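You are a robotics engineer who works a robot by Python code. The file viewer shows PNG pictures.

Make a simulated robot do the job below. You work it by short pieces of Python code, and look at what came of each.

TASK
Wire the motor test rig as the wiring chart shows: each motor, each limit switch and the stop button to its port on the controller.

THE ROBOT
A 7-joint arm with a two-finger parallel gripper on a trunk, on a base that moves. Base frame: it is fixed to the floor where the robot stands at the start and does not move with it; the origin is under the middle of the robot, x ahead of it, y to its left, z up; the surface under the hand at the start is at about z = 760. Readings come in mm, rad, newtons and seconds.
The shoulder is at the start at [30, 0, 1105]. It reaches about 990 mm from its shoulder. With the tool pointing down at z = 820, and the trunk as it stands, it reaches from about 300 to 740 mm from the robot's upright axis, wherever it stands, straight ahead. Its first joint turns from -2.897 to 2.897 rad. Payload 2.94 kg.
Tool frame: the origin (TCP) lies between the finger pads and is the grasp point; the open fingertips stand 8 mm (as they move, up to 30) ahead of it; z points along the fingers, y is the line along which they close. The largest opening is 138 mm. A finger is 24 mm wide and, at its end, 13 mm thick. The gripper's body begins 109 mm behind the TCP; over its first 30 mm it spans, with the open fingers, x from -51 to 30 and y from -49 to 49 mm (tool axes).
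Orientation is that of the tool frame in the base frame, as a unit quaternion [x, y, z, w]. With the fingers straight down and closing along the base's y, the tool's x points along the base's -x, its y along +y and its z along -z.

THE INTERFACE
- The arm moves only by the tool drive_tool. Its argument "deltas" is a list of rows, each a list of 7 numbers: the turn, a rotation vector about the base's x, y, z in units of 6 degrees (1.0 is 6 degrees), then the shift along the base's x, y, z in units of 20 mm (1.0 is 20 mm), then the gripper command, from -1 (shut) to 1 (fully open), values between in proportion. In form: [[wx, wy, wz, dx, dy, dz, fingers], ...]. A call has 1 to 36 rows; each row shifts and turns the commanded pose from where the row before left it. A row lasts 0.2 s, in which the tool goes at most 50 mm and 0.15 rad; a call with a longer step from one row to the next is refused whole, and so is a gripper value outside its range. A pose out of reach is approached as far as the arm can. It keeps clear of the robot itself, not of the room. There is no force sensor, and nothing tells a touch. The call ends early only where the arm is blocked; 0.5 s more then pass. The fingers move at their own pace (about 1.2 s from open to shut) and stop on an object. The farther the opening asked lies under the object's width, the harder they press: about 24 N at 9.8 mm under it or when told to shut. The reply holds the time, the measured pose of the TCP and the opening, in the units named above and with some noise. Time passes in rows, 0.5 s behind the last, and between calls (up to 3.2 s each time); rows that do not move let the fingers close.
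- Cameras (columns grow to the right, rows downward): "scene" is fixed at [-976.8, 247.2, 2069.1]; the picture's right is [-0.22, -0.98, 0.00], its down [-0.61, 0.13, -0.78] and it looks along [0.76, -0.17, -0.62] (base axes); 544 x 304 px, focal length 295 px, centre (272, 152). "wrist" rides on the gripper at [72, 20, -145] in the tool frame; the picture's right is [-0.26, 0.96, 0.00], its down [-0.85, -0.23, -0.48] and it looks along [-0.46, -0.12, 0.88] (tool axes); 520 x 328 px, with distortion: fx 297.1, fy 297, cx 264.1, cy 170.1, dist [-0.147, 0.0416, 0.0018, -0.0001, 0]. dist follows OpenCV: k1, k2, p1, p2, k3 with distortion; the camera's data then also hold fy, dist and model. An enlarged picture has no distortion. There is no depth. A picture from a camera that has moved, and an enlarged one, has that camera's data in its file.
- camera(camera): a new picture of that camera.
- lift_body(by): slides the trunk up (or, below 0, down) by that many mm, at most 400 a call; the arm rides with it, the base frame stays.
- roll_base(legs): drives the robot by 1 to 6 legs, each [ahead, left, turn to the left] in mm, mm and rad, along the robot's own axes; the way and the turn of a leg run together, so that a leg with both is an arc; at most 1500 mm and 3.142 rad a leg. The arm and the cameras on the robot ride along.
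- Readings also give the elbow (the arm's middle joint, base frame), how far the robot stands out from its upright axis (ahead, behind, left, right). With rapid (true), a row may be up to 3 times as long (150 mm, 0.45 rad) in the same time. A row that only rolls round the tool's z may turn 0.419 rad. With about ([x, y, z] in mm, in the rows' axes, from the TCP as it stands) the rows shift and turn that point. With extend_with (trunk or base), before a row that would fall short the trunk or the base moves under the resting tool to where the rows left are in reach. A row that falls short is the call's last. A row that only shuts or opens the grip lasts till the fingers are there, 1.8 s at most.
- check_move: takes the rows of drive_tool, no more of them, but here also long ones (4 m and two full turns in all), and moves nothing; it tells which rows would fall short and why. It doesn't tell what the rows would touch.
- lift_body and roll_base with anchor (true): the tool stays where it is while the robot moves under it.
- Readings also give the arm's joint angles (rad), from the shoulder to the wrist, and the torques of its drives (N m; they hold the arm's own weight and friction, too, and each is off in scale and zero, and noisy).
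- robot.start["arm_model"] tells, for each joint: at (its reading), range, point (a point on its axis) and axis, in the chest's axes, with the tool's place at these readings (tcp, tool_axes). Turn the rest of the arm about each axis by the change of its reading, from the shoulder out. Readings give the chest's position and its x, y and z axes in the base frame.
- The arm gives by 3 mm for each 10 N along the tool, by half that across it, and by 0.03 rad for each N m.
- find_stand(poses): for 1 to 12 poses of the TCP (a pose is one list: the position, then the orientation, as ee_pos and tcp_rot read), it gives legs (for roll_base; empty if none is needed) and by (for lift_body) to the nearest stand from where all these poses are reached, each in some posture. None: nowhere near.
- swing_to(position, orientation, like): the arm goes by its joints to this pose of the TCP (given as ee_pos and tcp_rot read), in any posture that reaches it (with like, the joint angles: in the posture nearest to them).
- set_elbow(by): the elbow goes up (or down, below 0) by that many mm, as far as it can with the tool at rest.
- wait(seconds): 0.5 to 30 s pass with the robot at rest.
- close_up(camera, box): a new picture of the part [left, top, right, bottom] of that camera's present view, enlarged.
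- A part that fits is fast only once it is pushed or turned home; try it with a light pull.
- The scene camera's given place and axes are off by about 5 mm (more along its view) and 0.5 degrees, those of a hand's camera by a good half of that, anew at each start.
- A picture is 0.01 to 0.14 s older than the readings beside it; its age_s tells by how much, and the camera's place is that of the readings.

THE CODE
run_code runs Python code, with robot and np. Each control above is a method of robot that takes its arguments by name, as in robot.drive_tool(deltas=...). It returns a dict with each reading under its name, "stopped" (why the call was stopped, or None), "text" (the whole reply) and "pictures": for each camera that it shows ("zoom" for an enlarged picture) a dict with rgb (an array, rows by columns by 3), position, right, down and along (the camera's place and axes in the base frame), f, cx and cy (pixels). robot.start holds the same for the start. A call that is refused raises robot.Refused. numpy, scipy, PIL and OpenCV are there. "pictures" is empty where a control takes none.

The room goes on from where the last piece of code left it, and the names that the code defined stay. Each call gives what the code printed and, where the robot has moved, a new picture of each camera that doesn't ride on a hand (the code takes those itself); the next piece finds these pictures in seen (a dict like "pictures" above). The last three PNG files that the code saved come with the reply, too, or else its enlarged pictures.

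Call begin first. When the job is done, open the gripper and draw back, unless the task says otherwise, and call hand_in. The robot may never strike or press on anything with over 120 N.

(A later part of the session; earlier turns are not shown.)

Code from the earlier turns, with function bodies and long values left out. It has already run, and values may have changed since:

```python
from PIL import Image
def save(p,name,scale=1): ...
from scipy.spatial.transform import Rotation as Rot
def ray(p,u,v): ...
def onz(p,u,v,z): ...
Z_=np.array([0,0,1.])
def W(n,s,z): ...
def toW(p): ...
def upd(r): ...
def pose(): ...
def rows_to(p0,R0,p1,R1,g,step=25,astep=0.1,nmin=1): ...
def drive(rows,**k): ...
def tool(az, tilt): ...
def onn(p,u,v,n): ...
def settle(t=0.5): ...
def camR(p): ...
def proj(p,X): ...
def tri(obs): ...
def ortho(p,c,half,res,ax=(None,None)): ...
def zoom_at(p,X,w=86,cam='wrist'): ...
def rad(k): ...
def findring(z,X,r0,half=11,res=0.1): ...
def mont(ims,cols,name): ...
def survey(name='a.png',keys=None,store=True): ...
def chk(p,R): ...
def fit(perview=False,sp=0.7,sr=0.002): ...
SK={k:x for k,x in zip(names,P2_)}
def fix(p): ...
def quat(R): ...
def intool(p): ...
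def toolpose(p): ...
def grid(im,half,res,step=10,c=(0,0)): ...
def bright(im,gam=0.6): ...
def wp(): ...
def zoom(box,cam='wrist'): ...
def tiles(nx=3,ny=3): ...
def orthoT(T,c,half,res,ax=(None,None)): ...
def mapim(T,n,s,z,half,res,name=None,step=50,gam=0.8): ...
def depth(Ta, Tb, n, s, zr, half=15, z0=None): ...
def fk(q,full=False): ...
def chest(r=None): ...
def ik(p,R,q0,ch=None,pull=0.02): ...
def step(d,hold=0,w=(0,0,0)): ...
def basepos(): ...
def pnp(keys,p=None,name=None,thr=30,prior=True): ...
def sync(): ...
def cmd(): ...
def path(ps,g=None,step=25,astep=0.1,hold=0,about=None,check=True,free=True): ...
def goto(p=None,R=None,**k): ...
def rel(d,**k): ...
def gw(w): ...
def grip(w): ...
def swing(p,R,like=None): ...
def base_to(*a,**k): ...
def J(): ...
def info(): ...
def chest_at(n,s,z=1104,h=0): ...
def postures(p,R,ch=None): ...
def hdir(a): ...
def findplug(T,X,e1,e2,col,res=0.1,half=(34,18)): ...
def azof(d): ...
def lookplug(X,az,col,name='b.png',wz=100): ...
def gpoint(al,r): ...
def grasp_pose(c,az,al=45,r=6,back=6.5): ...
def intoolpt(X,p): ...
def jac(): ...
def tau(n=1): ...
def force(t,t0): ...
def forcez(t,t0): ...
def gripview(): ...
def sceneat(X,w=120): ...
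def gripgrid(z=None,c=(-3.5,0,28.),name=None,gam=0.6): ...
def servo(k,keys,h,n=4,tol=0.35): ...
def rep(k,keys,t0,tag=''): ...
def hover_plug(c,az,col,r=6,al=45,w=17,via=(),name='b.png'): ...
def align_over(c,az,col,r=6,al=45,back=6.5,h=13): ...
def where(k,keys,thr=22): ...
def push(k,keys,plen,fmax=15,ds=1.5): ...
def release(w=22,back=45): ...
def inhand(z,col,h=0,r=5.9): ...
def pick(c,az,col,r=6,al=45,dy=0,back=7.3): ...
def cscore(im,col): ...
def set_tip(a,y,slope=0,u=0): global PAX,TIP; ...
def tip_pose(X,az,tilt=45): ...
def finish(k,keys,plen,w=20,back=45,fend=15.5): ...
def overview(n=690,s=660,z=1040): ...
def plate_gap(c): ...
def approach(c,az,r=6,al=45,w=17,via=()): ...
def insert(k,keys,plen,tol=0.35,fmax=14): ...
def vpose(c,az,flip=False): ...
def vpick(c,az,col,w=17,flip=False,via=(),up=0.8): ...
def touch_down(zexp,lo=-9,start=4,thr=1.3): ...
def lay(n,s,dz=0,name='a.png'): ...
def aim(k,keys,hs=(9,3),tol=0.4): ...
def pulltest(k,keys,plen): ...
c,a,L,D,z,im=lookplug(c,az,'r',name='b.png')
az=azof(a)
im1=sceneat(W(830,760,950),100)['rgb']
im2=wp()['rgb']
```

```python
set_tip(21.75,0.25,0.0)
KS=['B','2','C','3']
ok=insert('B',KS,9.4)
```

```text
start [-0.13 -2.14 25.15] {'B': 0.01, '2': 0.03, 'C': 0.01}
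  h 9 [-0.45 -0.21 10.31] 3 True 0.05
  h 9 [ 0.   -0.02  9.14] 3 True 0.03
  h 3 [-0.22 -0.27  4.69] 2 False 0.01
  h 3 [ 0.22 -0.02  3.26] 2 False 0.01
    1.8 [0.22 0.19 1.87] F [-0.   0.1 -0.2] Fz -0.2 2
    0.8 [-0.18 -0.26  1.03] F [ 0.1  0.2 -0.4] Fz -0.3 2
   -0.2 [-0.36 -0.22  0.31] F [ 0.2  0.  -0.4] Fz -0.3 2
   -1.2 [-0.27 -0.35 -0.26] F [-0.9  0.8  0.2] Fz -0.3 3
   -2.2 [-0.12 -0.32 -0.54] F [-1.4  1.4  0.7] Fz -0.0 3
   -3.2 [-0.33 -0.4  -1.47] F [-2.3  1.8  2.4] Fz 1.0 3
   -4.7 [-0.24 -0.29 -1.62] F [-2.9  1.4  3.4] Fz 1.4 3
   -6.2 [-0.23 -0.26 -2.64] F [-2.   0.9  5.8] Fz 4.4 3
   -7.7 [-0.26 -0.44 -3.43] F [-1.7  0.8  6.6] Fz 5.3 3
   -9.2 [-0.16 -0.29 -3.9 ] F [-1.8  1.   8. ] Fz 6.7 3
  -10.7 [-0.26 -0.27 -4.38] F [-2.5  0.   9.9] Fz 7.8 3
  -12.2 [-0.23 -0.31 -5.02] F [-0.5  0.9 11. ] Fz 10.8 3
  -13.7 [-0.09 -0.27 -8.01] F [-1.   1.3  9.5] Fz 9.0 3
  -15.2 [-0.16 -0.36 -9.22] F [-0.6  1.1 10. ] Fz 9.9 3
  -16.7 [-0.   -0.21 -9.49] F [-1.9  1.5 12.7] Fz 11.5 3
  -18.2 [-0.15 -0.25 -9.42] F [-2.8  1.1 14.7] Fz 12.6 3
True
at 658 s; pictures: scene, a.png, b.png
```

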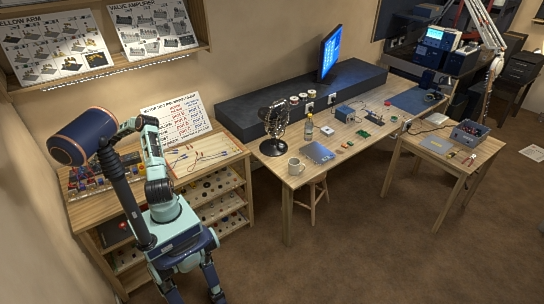

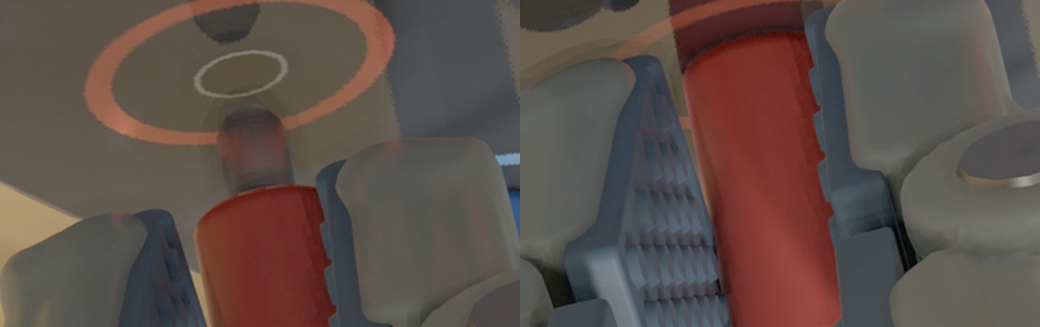

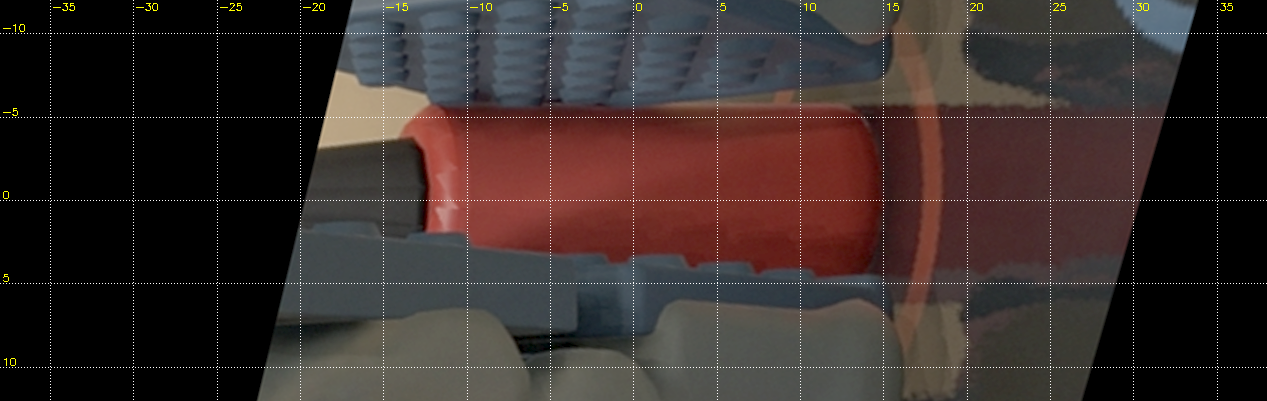

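```python
im=finish('B',KS,9.4,w=22,fend=14.5); Image.fromarray(im).save('a.png')
path([(W(850,600,1080),tool(45,25)),(W(740,640,1080),tool(0,0))],g=gw(138)); settle(); save(wp(),'b.png',2)
goto(W(660,480,1080),tool(0,0)); base_to(245,200)
goto(W(690,170,1020),tool(0,-10)); settle(); T=tiles(); mapim(T,770,130,836,(260,190),0.42,'c.png');
```

```text
cmd -19.4 [-0.07 -0.19 -9.39] F [-3.2  1.  16.3] Fz 13.8
 pull -4.0 N: depth -9.39 -> -9.50
 rest 0.7
base [248.017 195.837   0.024]
at 676 s; pictures: scene, a.png, b.png, c.png
```

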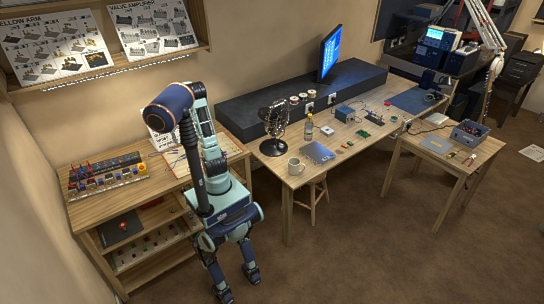

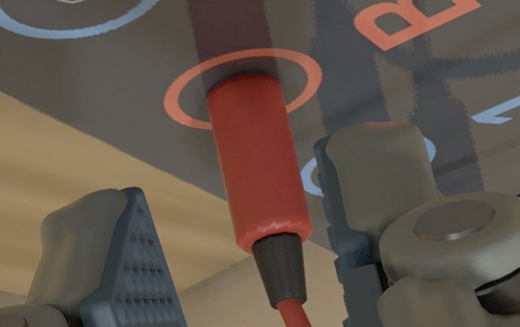

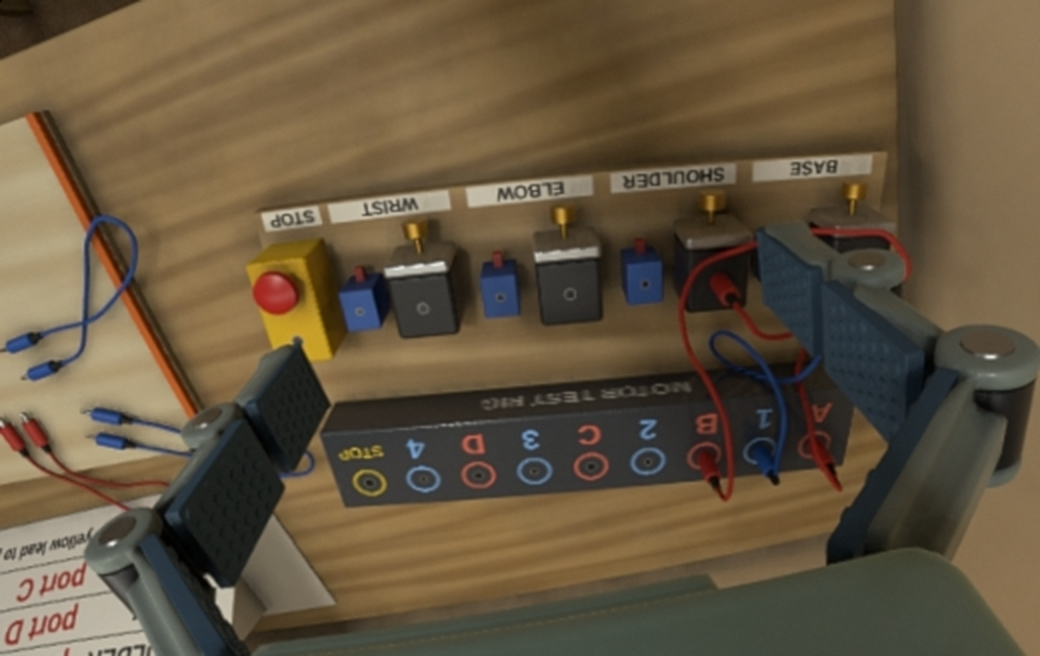

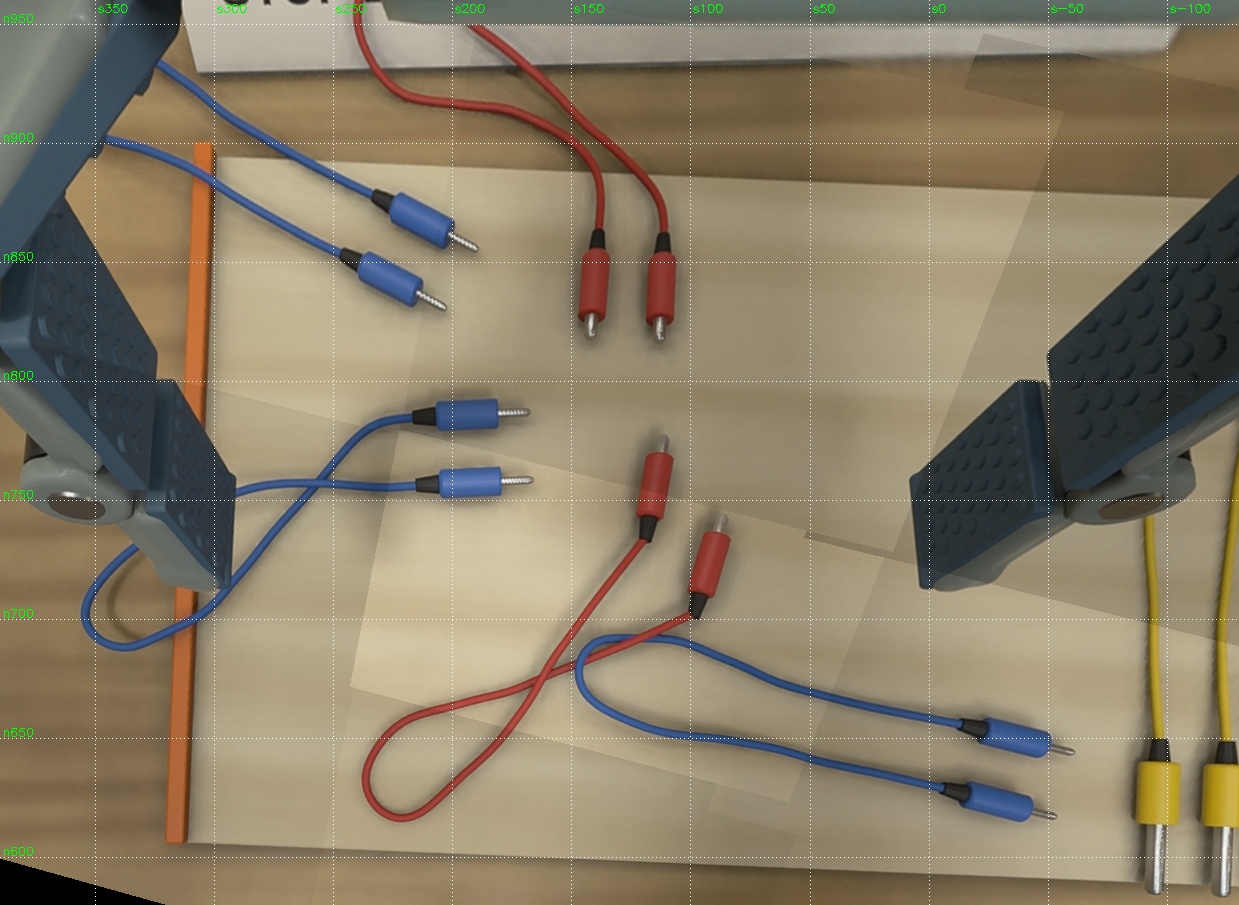

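```python
c,a,L,D,z,im=lookplug(W(758,193,835.5),-88,'b',name='b.png',wz=86); az=azof(a)
approach(c,az,w=17,via=[(W(730,200,1000),tool(50,-15))]); m=pick(c,az,'b'); info()
```

```text
plug [757.7 192.8 835.5] az -87.4 L 26.6 D 11.90
 over {'apex': np.float64(19.06), 'rear': np.float64(-8.36), 'y': np.float64(-0.53), 'slope': np.float64(-0.02)}
 touch at -2.5 [0.3, 0.2, 0.3, 0.0, 0.2, 0.2, 0.1, 0.3, 0.0, 2.0]
 down {'apex': np.float64(13.72), 'rear': np.float64(-13.64), 'y': np.float64(1.22), 'slope': np.float64(0.0)}
 touch at -3.0 [0.2, 1.2, 6.5]
 down {'apex': np.float64(15.22), 'rear': np.float64(-12.26), 'y': np.float64(0.22), 'slope': np.float64(0.007)}
 held 11.8 {'apex': np.float64(15.52), 'rear': np.float64(-12.08), 'y': np.float64(0.45), 'slope': np.float64(0.004)}
tcp [758.3 212.  880.5] w 11.8 q [-0.232  0.798  0.202  1.719 -0.939  1.223 -0.581] tau [0.55, -19.36, 0.99, -5.81, -0.64, 1.07, 0.07] elbow [ 549.  282. 1334.]
at 699 s; pictures: scene, b.png, a.png
```

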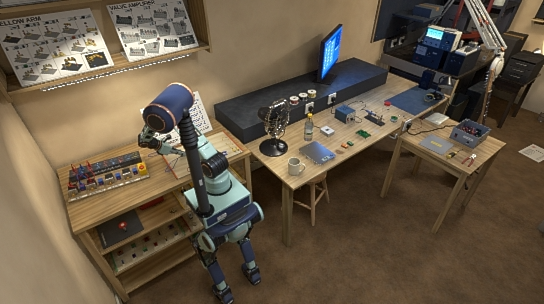

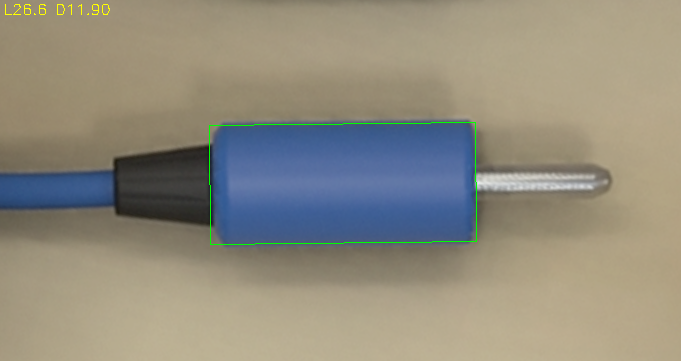

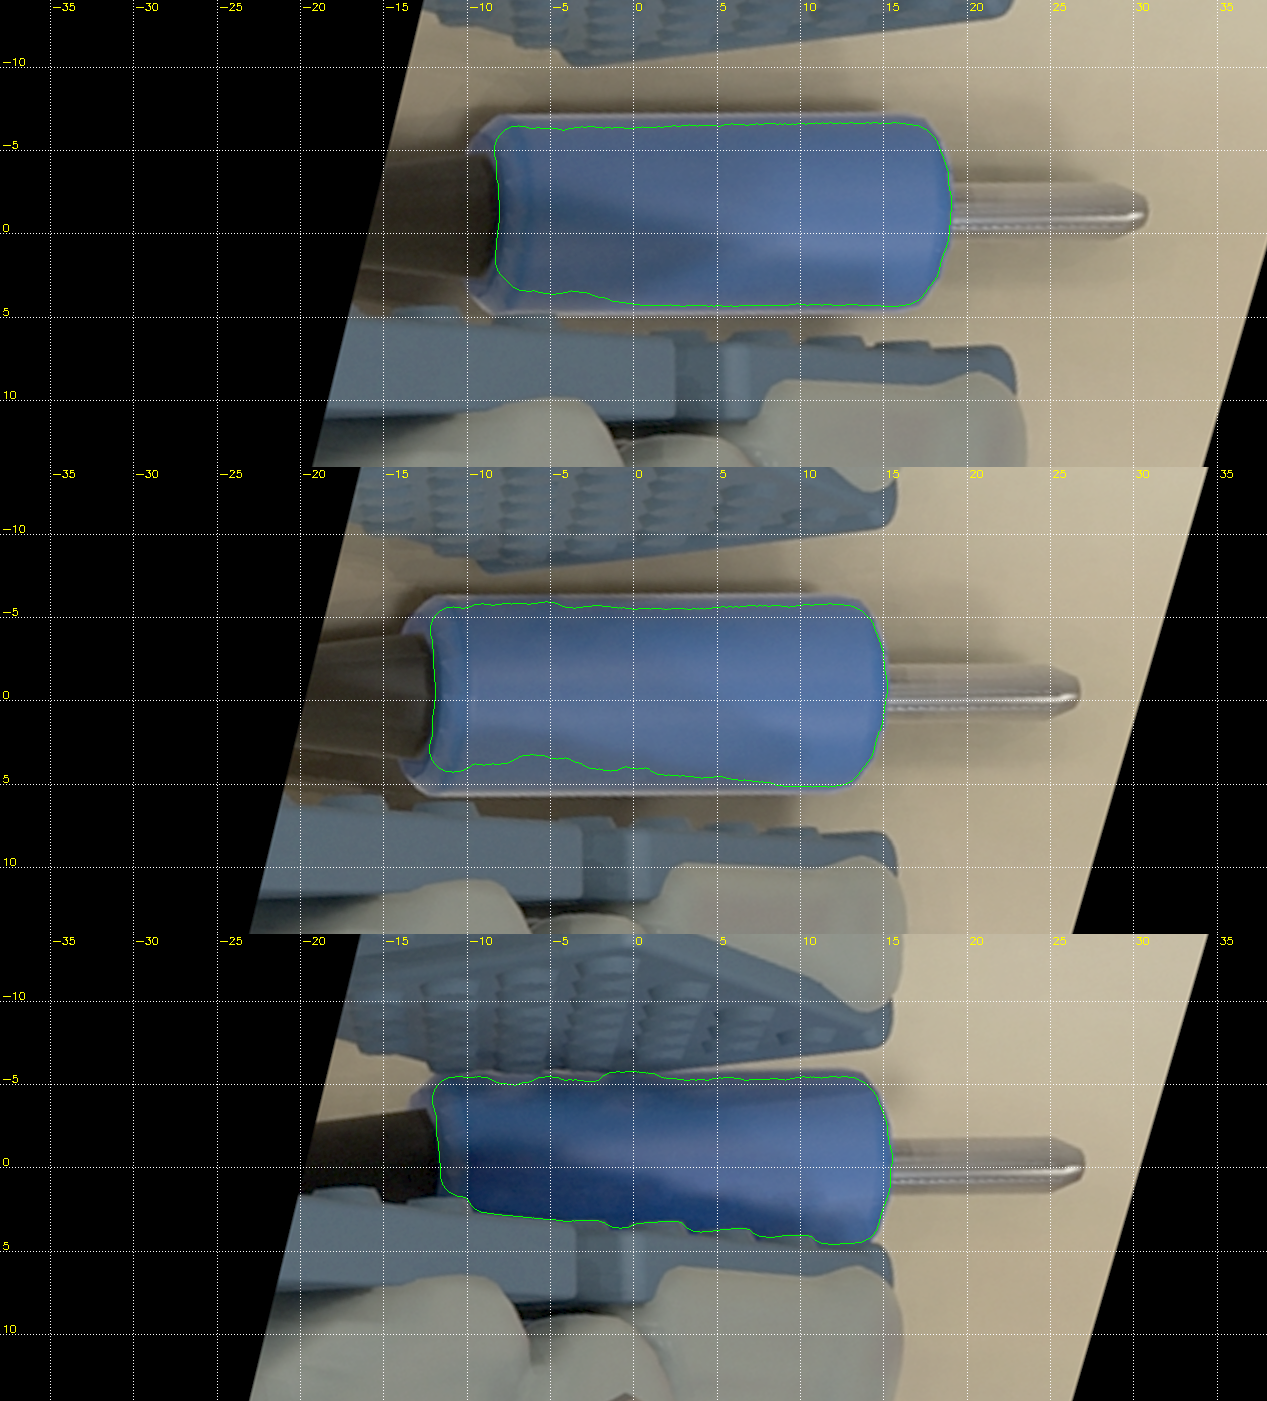

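```python
set_tip(26.8,-0.1,-0.008)
path([(W(755,230,1000),None),(W(755,210,1150),tool(80,-25)),(W(750,190,1285),tool(60,-15)),(W(650,200,1285),tool(-20,-12))],step=12,astep=0.07); settle(); save(sceneat(W(700,230,1000),130),'b.png',2)
base_to(245,400); lay(628,425); info()
```

```text
Traceback (most recent call last):
  File "code79", line 3, in <module>
    path([(W(755,230,1000),None),(W(755,210,1150),tool(80,-25)),(W(750,190,1285),tool(60,-15)),(W(650,200,1285),tool(-20,-12))],step=12,astep=0.07); settle(); save(sceneat(W(700,230,1000),130),'b.png',2)
    ~~~~^^^^^^^^^^^^^^^^^^^^^^^^^^^^^^^^^^^^^^^^^^^^^^^^^^^^^^^^^^^^^^^^^^^^^^^^^^^^^^^^^^^^^^^^^^^^^^^^^^^^^^^^^^^^^^^^^^^^^^^^^^^^^^^^^^^^^^^^^^^
  File "code21", line 22, in path
    if not c['text'].startswith('every row'): raise RuntimeError(c['text'])
                                              ^^^^^^^^^^^^^^^^^^^^^^^^^^^^^
RuntimeError: would fall short: row 21 (row 21: joint 6 at its end (1 is at the shoulder); short by 6.0 mm and 0.105 rad; another posture of the arm reaches the last pose; with extend_with the robot looks for a place from which the rows are in reach)
at 699 s; pictures: scene
```

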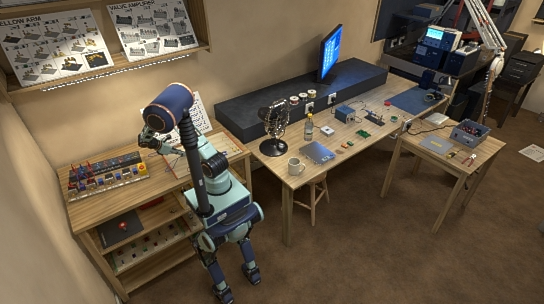

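```python
path([(W(755,230,1000),None),(W(755,210,1150),tool(85,-20)),(W(745,190,1280),tool(70,-3)),(W(650,200,1280),tool(-20,-5))],step=12,astep=0.07); settle(); save(sceneat(W(700,230,1000),130),'b.png',2)
base_to(245,400); lay(628,425); info()
```

```text
base [243.92  409.275   0.024]
tcp [ 646.5  562.6 1060.2] w 11.8 q [-0.129  0.171  0.241  1.854  0.002  1.194  0.569] tau [0.62, -12.19, 1.0, -8.32, 0.08, 0.16, 0.04] elbow [ 364.  431. 1452.]
at 729 s; pictures: scene, b.png, a.png
```

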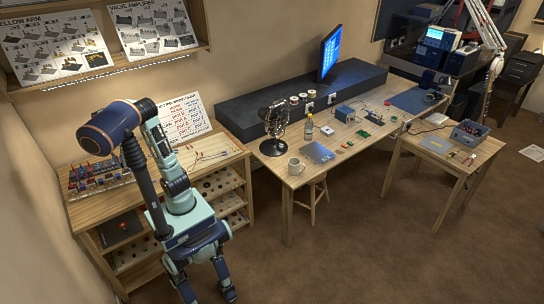

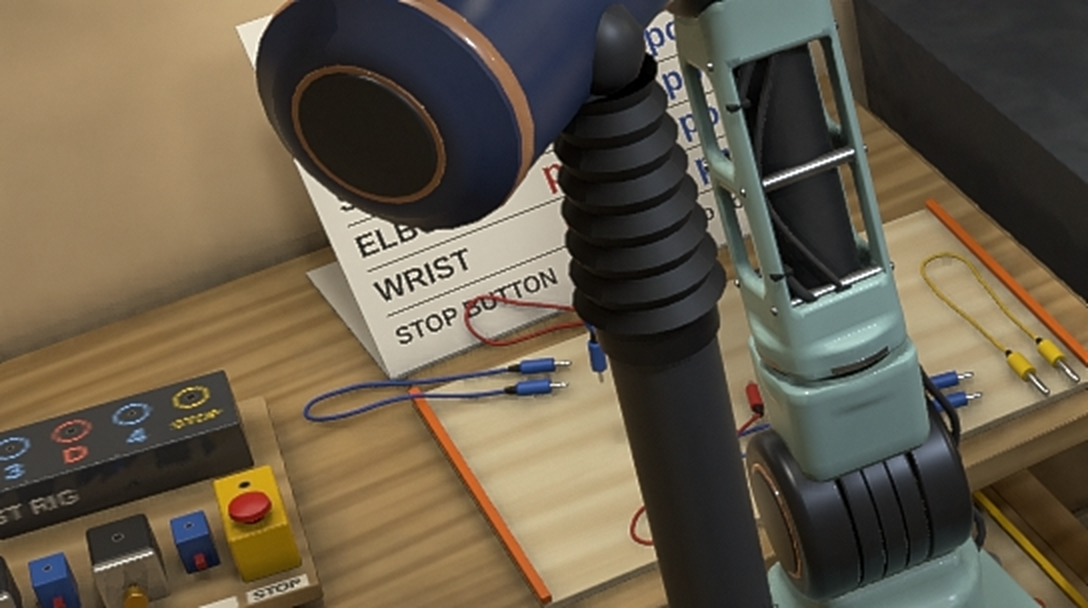

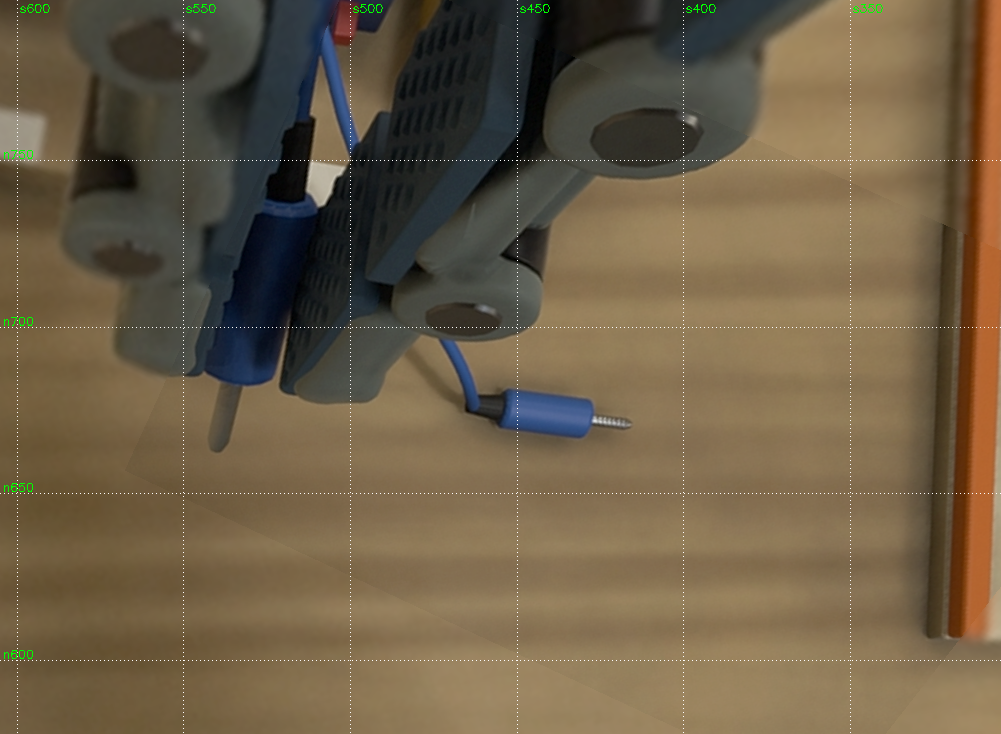

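```python
path([(W(690,585,1030),tool(-20,12)),(W(750,600,990),tool(-15,35)),tip_pose(SK['sE']+Z_*45,-9),tip_pose(SK['sE']+Z_*25,-9)],step=10,astep=0.06); settle(); info()
save(wp(),'a.png',2); gripgrid(name='b.png');
```

```text
tcp [789.9 600.2 941.3] w 11.8 q [-0.623  0.44  -0.059  2.159 -1.724  0.48   2.347] tau [0.61, -15.91, -0.08, -6.77, -0.36, 0.88, 0.01] elbow [ 422.  518. 1417.]
at 738 s; pictures: scene, a.png, b.png
```

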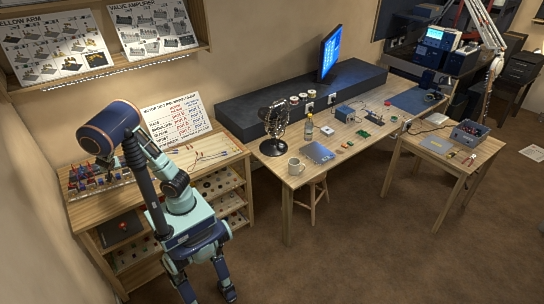

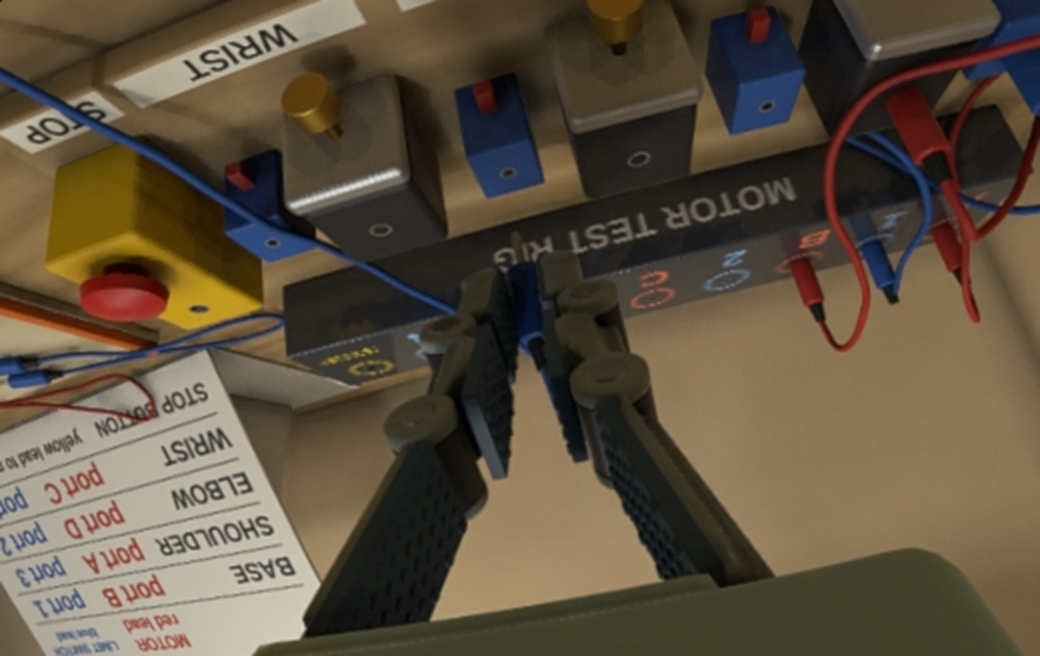

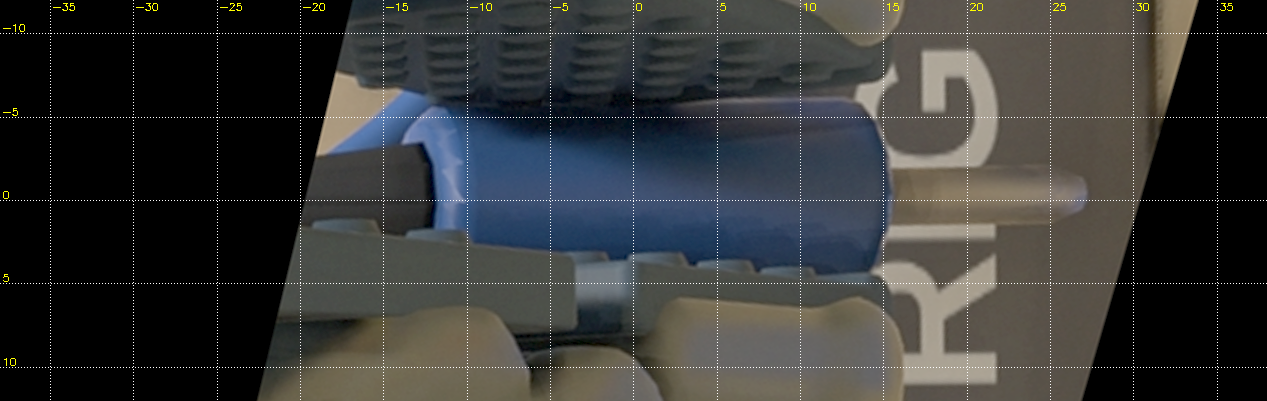

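```python
set_tip(26.85,-0.3,-0.015)
KS=['sE','mE','mW','sS','sW','stop','C','2']
ok=insert('sE',KS,14)
if ok:
    im=finish('sE',KS,14,w=18,fend=14.5); Image.fromarray(im).save('b.png')
    goto(W(710,600,1020),tool(-5,20)); T=overview(670,500,1040); info()
```

```text
start [-2.36 -1.44 25.56] {'sE': 0.05, 'mE': 0.05, 'mW': 0.04, 'sS': 0.04, 'sW': 0.06, 'stop': 0.01, 'C': 0.07, '2': 0.04}
  h 9 [ 1.05 -0.78 11.61] 8 True 0.06
  h 9 [ 0.41 -0.11  9.96] 8 True 0.05
  h 3 [0.16 0.08 1.99] 8 True 0.08
    1.0 [0.08 0.05 1.68] F [-1.3  0.1  1.1] Fz 0.0 7
   -0.0 [0.06 0.01 0.63] F [-1.1  0.2  0.8] Fz -0.2 7
   -1.0 [ 0.59  0.64 -0.33] F [-0.9 -0.4  0.9] Fz 0.3 7
   -2.0 [ 0.27  0.29 -1.02] F [-0.8  0.   0.3] Fz -0.4 7
   -3.5 [-0.18  0.53 -2.  ] F [-1.1 -0.9  2.2] Fz 1.8 7
   -5.0 [-0.24  0.22 -2.87] F [-1.4 -1.5  2. ] Fz 1.6 7
   -6.5 [-0.11  0.24 -3.76] F [-2.4 -2.4  3.5] Fz 2.9 7
   -8.0 [ 0.67  0.02 -6.51] F [-2.7 -1.6  4.3] Fz 2.9 7
   -9.5 [ 0.5  -0.01 -6.78] F [0.2 0.3 3.9] Fz 3.9 7
  -11.0 [ 0.32  0.03 -7.6 ] F [ 0.3 -1.2  5.6] Fz 6.5 7
  -12.5 [-0.3   0.09 -8.25] F [-1.4 -1.   8.2] Fz 7.5 7
  -14.0 [-0.28  0.14 -8.55] F [0.4 0.  8.1] Fz 8.4 7
  -15.5 [-0.28  0.09 -9.44] F [-1.8 -1.  11.1] Fz 10.1 7
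  -17.0 [-0.19  0.15 -9.82] F [-1.2 -1.3 12.1] Fz 11.7 7
  -18.5 [ -0.22   0.05 -12.48] F [-2.5 -1.5 11.8] Fz 10.4 7
  -20.0 [ -0.19   0.07 -14.16] F [-0.2 -1.3  9.6] Fz 10.1 7
  -21.5 [ -0.19   0.01 -14.27] F [-1.4 -0.2 13. ] Fz 11.9 7
  -23.0 [ -0.24  -0.14 -14.33] F [-2.6  0.9 15. ] Fz 12.4 7
True
 cmd -24.2 [  0.02  -0.18 -14.41] F [-2.6  0.8 16.4] Fz 13.7
 cmd -25.4 [  0.36  -0.26 -15.38] F [-0.9  1.3 17. ] Fz 15.6
 pull -2.8 N: depth -15.38 -> -15.83
 rest 1.0
tcp [ 667.5  496.7 1042.5] w 138.1 q [-0.003  0.197  0.209  1.878 -0.021  1.154  0.244] tau [0.49, -12.67, 0.8, -8.18, 0.01, 0.11, 0.07] elbow [ 378.  418. 1450.]
at 760 s; pictures: scene, a.png, b.png, c.png
```

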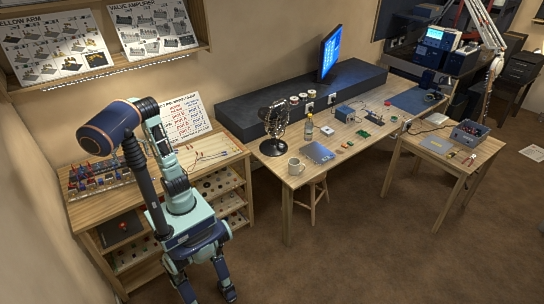

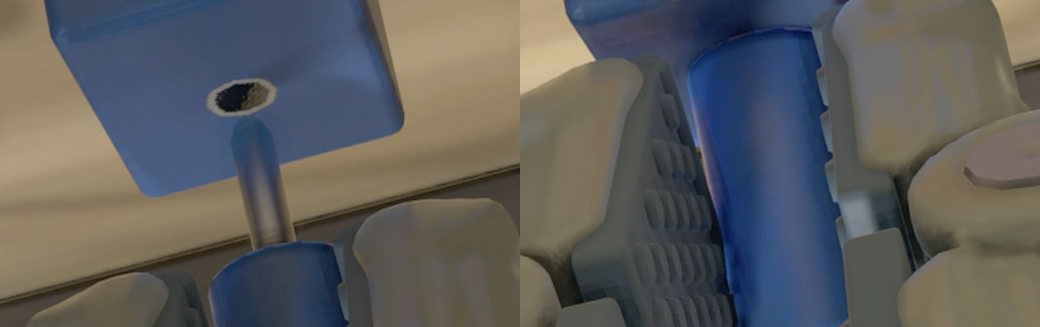

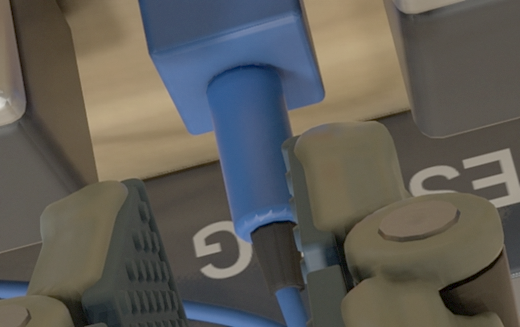

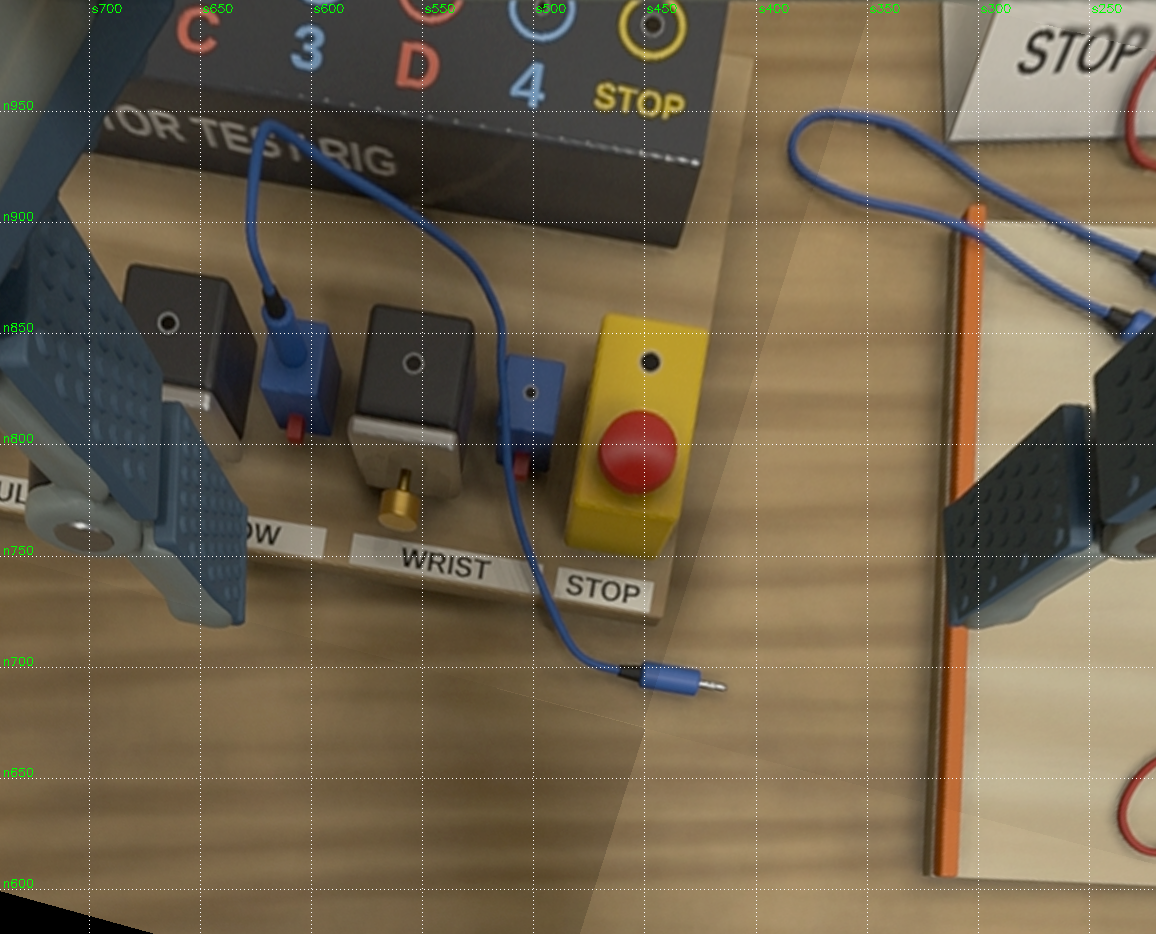

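```python
settle(2)
c,a,L,D,z,im=lookplug(W(695,439,827.5),-99,'b',name='b.png',wz=86); az=azof(a); g_=plate_gap(c); print(g_)
approach(c,az,w=19,via=[(W(690,470,1010),tool(45,-15))]); m=pick(c,az,'b',dy=float(np.clip(24.5-g_,0,3.3))); info()
```

```text
plug [695.1 438.3 827.5] az -99.3 L 26.8 D 11.70
22.22844888057895
 over {'apex': np.float64(13.24), 'rear': np.float64(-13.52), 'y': np.float64(2.13), 'slope': np.float64(-0.014)}
Traceback (most recent call last):
  File "code66", line 3, in touch_down
    rel([0,0,-1]); t0=tau(2); log=[]; f=0
    ~~~^^^^^^^^^^
  File "code21", line 29, in rel
    def rel(d,**k): return goto(CMD['p']+np.array(d,float),**k)
                           ~~~~^^^^^^^^^^^^^^^^^^^^^^^^^^^^^^^^
  File "code21", line 28, in goto
    def goto(p=None,R=None,**k): return path([(p,R)],**k)
                                        ~~~~^^^^^^^^^^^^^
  File "code21", line 26, in path
    sync(); raise RuntimeError('off by %s %s: %s'%(e,ew,r['text']))
            ^^^^^^^^^^^^^^^^^^^^^^^^^^^^^^^^^^^^^^^^^^^^^^^^^^^^^^^
RuntimeError: off by [ 2.6767 -5.5475  1.3086] [-0.0013 -0.0003  0.0018]: t: 771.0
ee_pos: [442.5, 701.9, 863.8]
tcp_rot: [0.735, -0.559, 0.305, 0.232]
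gripper_width: 18.7
joint angles: [-0.295, 0.827, 0.22, 1.728, -0.778, 1.302, -0.403]
joint torques: [1.06, -18.78, 1.19, -5.29, -0.44, 1.21, 0.01]
elbow: [283.5, 683.1, 1321.9]
joints allow a turn about the tool's z of: [4.887, -2.793]
trunk travel left (down, up): [-324.0, 129.0]
robot x, y, heading: [51.1, 473.7, 0.454]
stands out: [540.0, 283.0, 297.0, 283.0]
chest position: [53.5, 470.7, 1104.9]
chest axes: [[0.8989, 0.4381, 0.0], [-0.4381, 0.8989, 0.0], [0.0, 0.0, 1.0]]
at 771 s; pictures: scene, b.png
```

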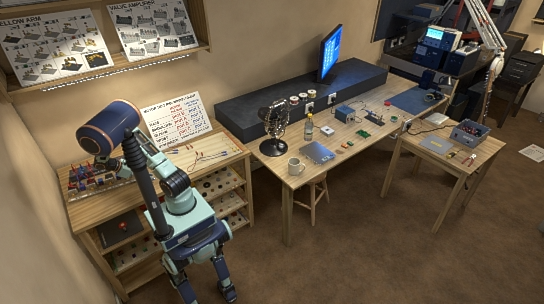

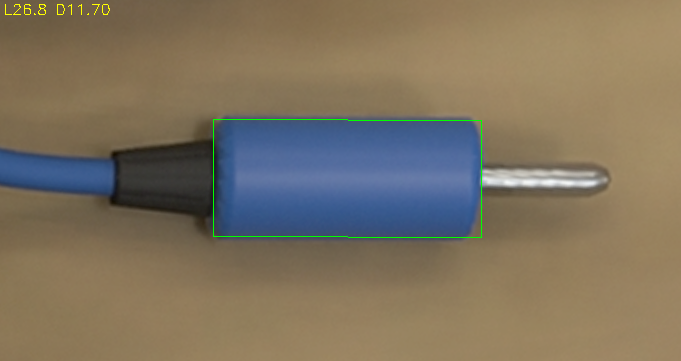

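```python
_path=path
def path(ps,free=True,**k):
    return _path(ps,free=False,**k) if not free else _path2(ps,**k)
def _path2(ps,**k):
    e=_path(ps,free=False,**k)
    if np.linalg.norm(e)>8: sync(); raise RuntimeError('off by %s'%e)
    return e
m,im=inhand(gripview(),'b',14); print(m)
m=pick(c,az,'b',dy=2.3); info()
```

```text
{'apex': np.float64(13.6), 'rear': np.float64(-13.22), 'y': np.float64(-2.45), 'slope': np.float64(-0.013)}
 over {'apex': np.float64(18.82), 'rear': np.float64(-8.24), 'y': np.float64(-0.24), 'slope': np.float64(-0.012)}
 touch at -2.5 [-0.0, -0.3, -0.2, 0.0, -0.1, -0.2, -0.5, -0.0, -0.1, 1.6]
 down {'apex': np.float64(14.92), 'rear': np.float64(-12.68), 'y': np.float64(-2.36), 'slope': np.float64(0.024)}
 held 11.8 {'apex': np.float64(14.74), 'rear': np.float64(-12.68), 'y': np.float64(0.22), 'slope': np.float64(-0.013)}
tcp [694.3 456.9 872. ] w 11.8 q [-0.298  0.81   0.218  1.73  -0.77   1.309 -0.412] tau [0.88, -18.83, 0.97, -5.36, -0.5, 1.21, 0.05] elbow [ 538.  506. 1329.]
at 783 s; pictures: scene, a.png
```

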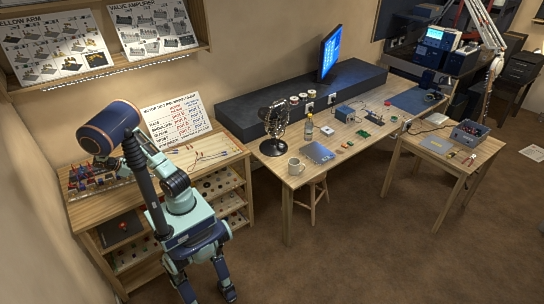

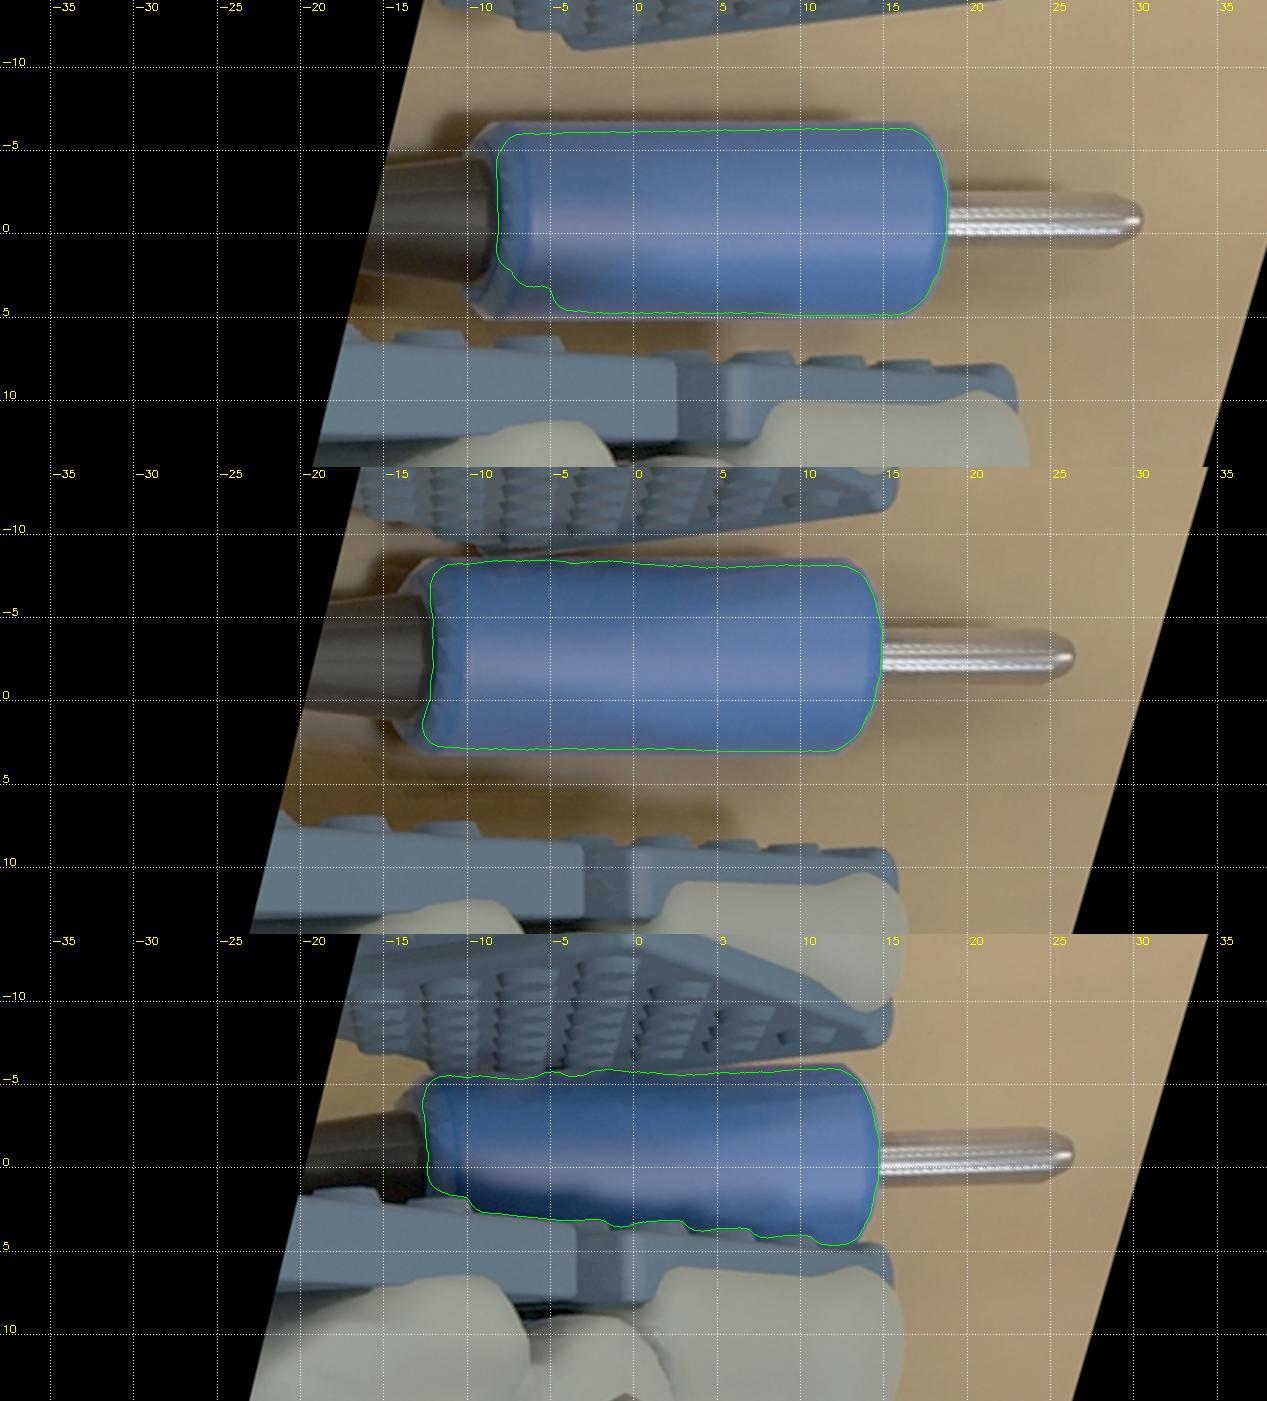

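```python
set_tip(26.2,-0.75,-0.025)
path([(W(705,480,980),None),(W(760,560,1130),tool(72,-5)),(W(850,670,1140),tool(66,30)),(W(900,690,1050),tool(66,42)),tip_pose(SK['2']+Z_*60,66),tip_pose(SK['2']+Z_*25,66)],step=10,astep=0.06); settle(); info()
save(wp(),'a.png',2); gripgrid(name='b.png'); save(sceneat(W(880,650,930),90),'c.png',2)
```

```text
tcp [958.5 649.7 951.7] w 11.8 q [ 0.274  0.984  0.648  1.253  0.276  0.653 -1.286] tau [0.69, -22.53, 5.82, -7.78, 0.74, -0.39, 0.06] elbow [ 585.  349. 1280.]
at 798 s; pictures: scene, a.png, b.png, c.png
```

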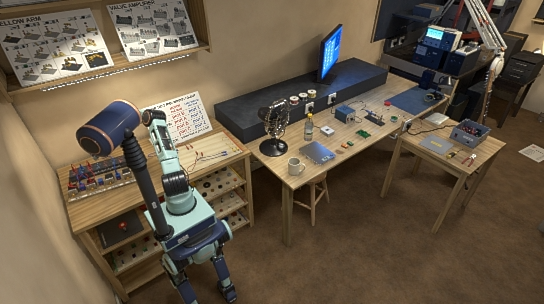

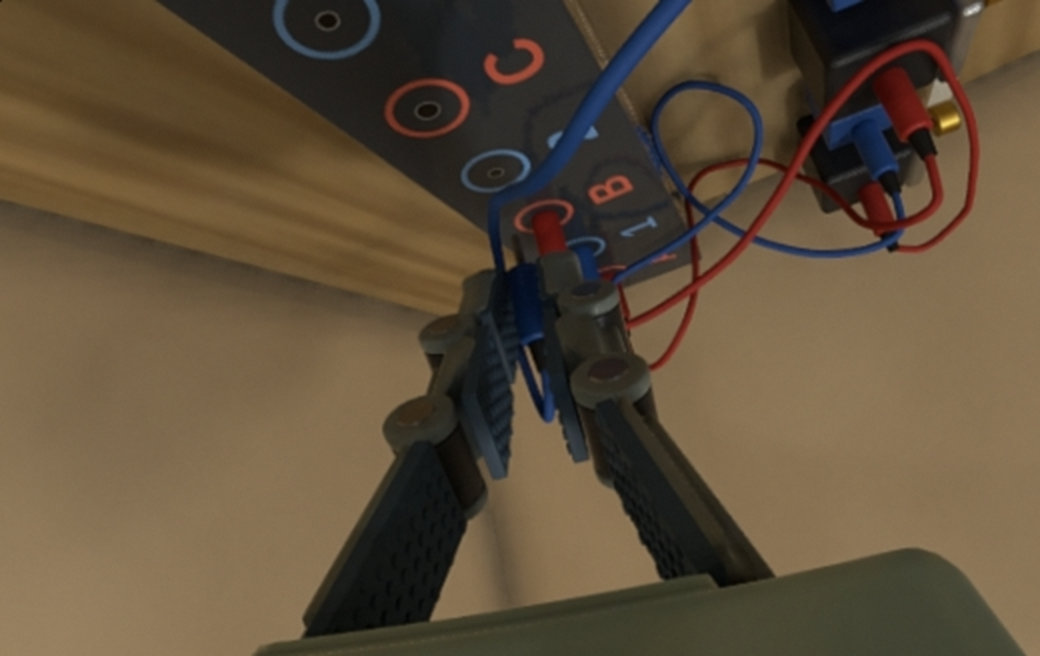

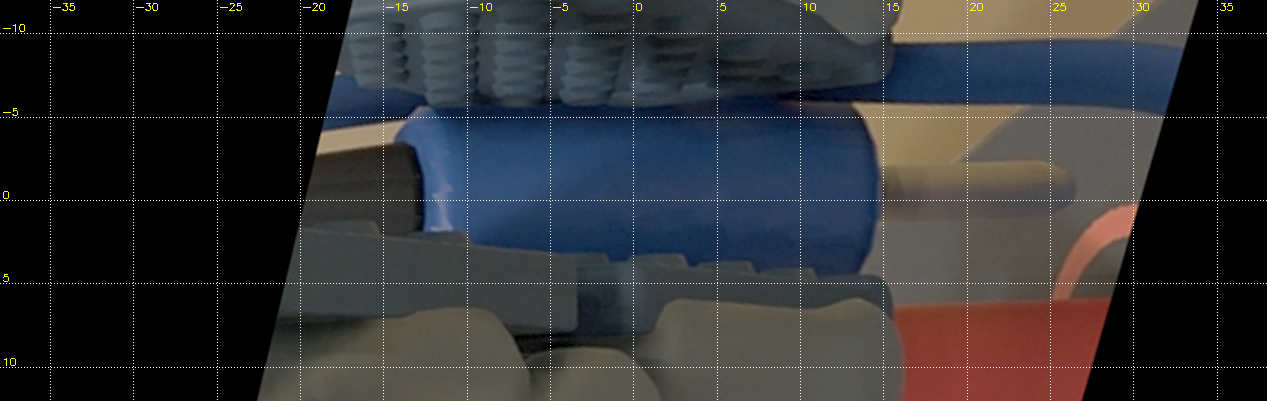

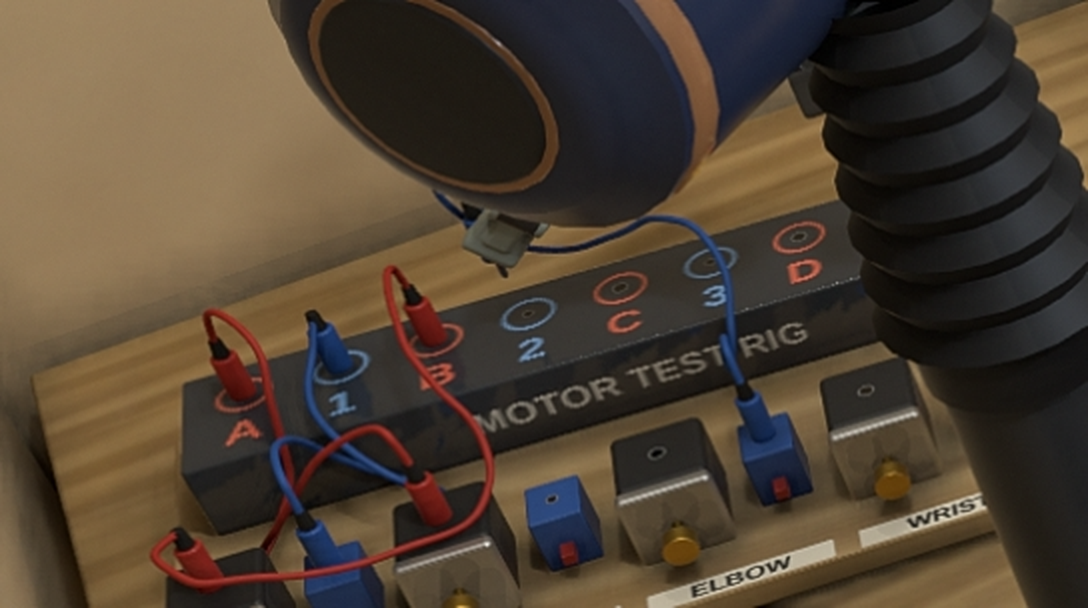

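```python
def troll(az,tilt,roll): return Rot.from_rotvec(hdir(az)*-np.radians(roll)).as_matrix()@tool(az,tilt)
path([(W(900,660,1060),tool(66,40)),(W(810,670,1130),tool(66,10)),(W(780,690,1170),tool(70,-15))],step=10,astep=0.06); settle(); ims=[wp()['rgb'],sceneat(W(820,660,1000),120)['rgb']]
path([(W(810,690,1170),troll(72,-15,45)),(W(880,690,1150),troll(72,45,45))],step=10,astep=0.06); settle(); ims+=[wp()['rgb'],sceneat(W(820,660,1000),120)['rgb']]
mont(ims,2,'a.png'); info()
```

```text
Traceback (most recent call last):
  File "code86", line 3, in <module>
    path([(W(900,660,1060),tool(66,40)),(W(810,670,1130),tool(66,10)),(W(780,690,1170),tool(70,-15))],step=10,astep=0.06); settle(); ims=[wp()['rgb'],sceneat(W(820,660,1000),120)['rgb']]
    ~~~~^^^^^^^^^^^^^^^^^^^^^^^^^^^^^^^^^^^^^^^^^^^^^^^^^^^^^^^^^^^^^^^^^^^^^^^^^^^^^^^^^^^^^^^^^^^^^^^^^^^^^^^^^^^^^^^^^
  File "code84", line 4, in path
    return _path(ps,free=False,**k) if not free else _path2(ps,**k)
                                                     ~~~~~~^^^^^^^^
  File "code84", line 6, in _path2
    e=_path(ps,free=False,**k)
  File "code21", line 22, in path
    if not c['text'].startswith('every row'): raise RuntimeError(c['text'])
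                                              ^^^^^^^^^^^^^^^^^^^^^^^^^^^^^
RuntimeError: would fall short: row 33 (row 33: joint 6 at its end (1 is at the shoulder); short by 4.0 mm and 0.035 rad; the last pose is in reach with the trunk moved by 50.0 mm; with extend_with the robot looks for a place from which the rows are in reach)
at 798 s; pictures: scene
```

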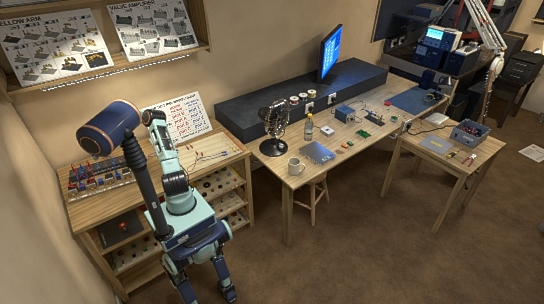

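```python
path([(W(900,660,1060),tool(66,40)),(W(820,670,1110),tool(66,15)),(W(785,680,1130),tool(70,-5))],step=10,astep=0.06); settle(); ims=[wp()['rgb'],sceneat(W(820,660,1000),120)['rgb']]
path([(W(830,690,1150),troll(72,-5,45)),(W(880,690,1130),troll(72,45,45))],step=10,astep=0.06); settle(); ims+=[wp()['rgb'],sceneat(W(820,660,1000),120)['rgb']]
mont(ims,2,'a.png'); info()
```

```text
tcp [ 879.2  693.7 1130.5] w 11.8 q [ 0.353  0.387  0.808  1.892 -0.714 -0.051 -0.574] tau [0.23, -14.16, 3.35, -9.47, 0.03, -1.67, 0.05] elbow [ 433.  379. 1426.]
at 812 s; pictures: scene, a.png
```

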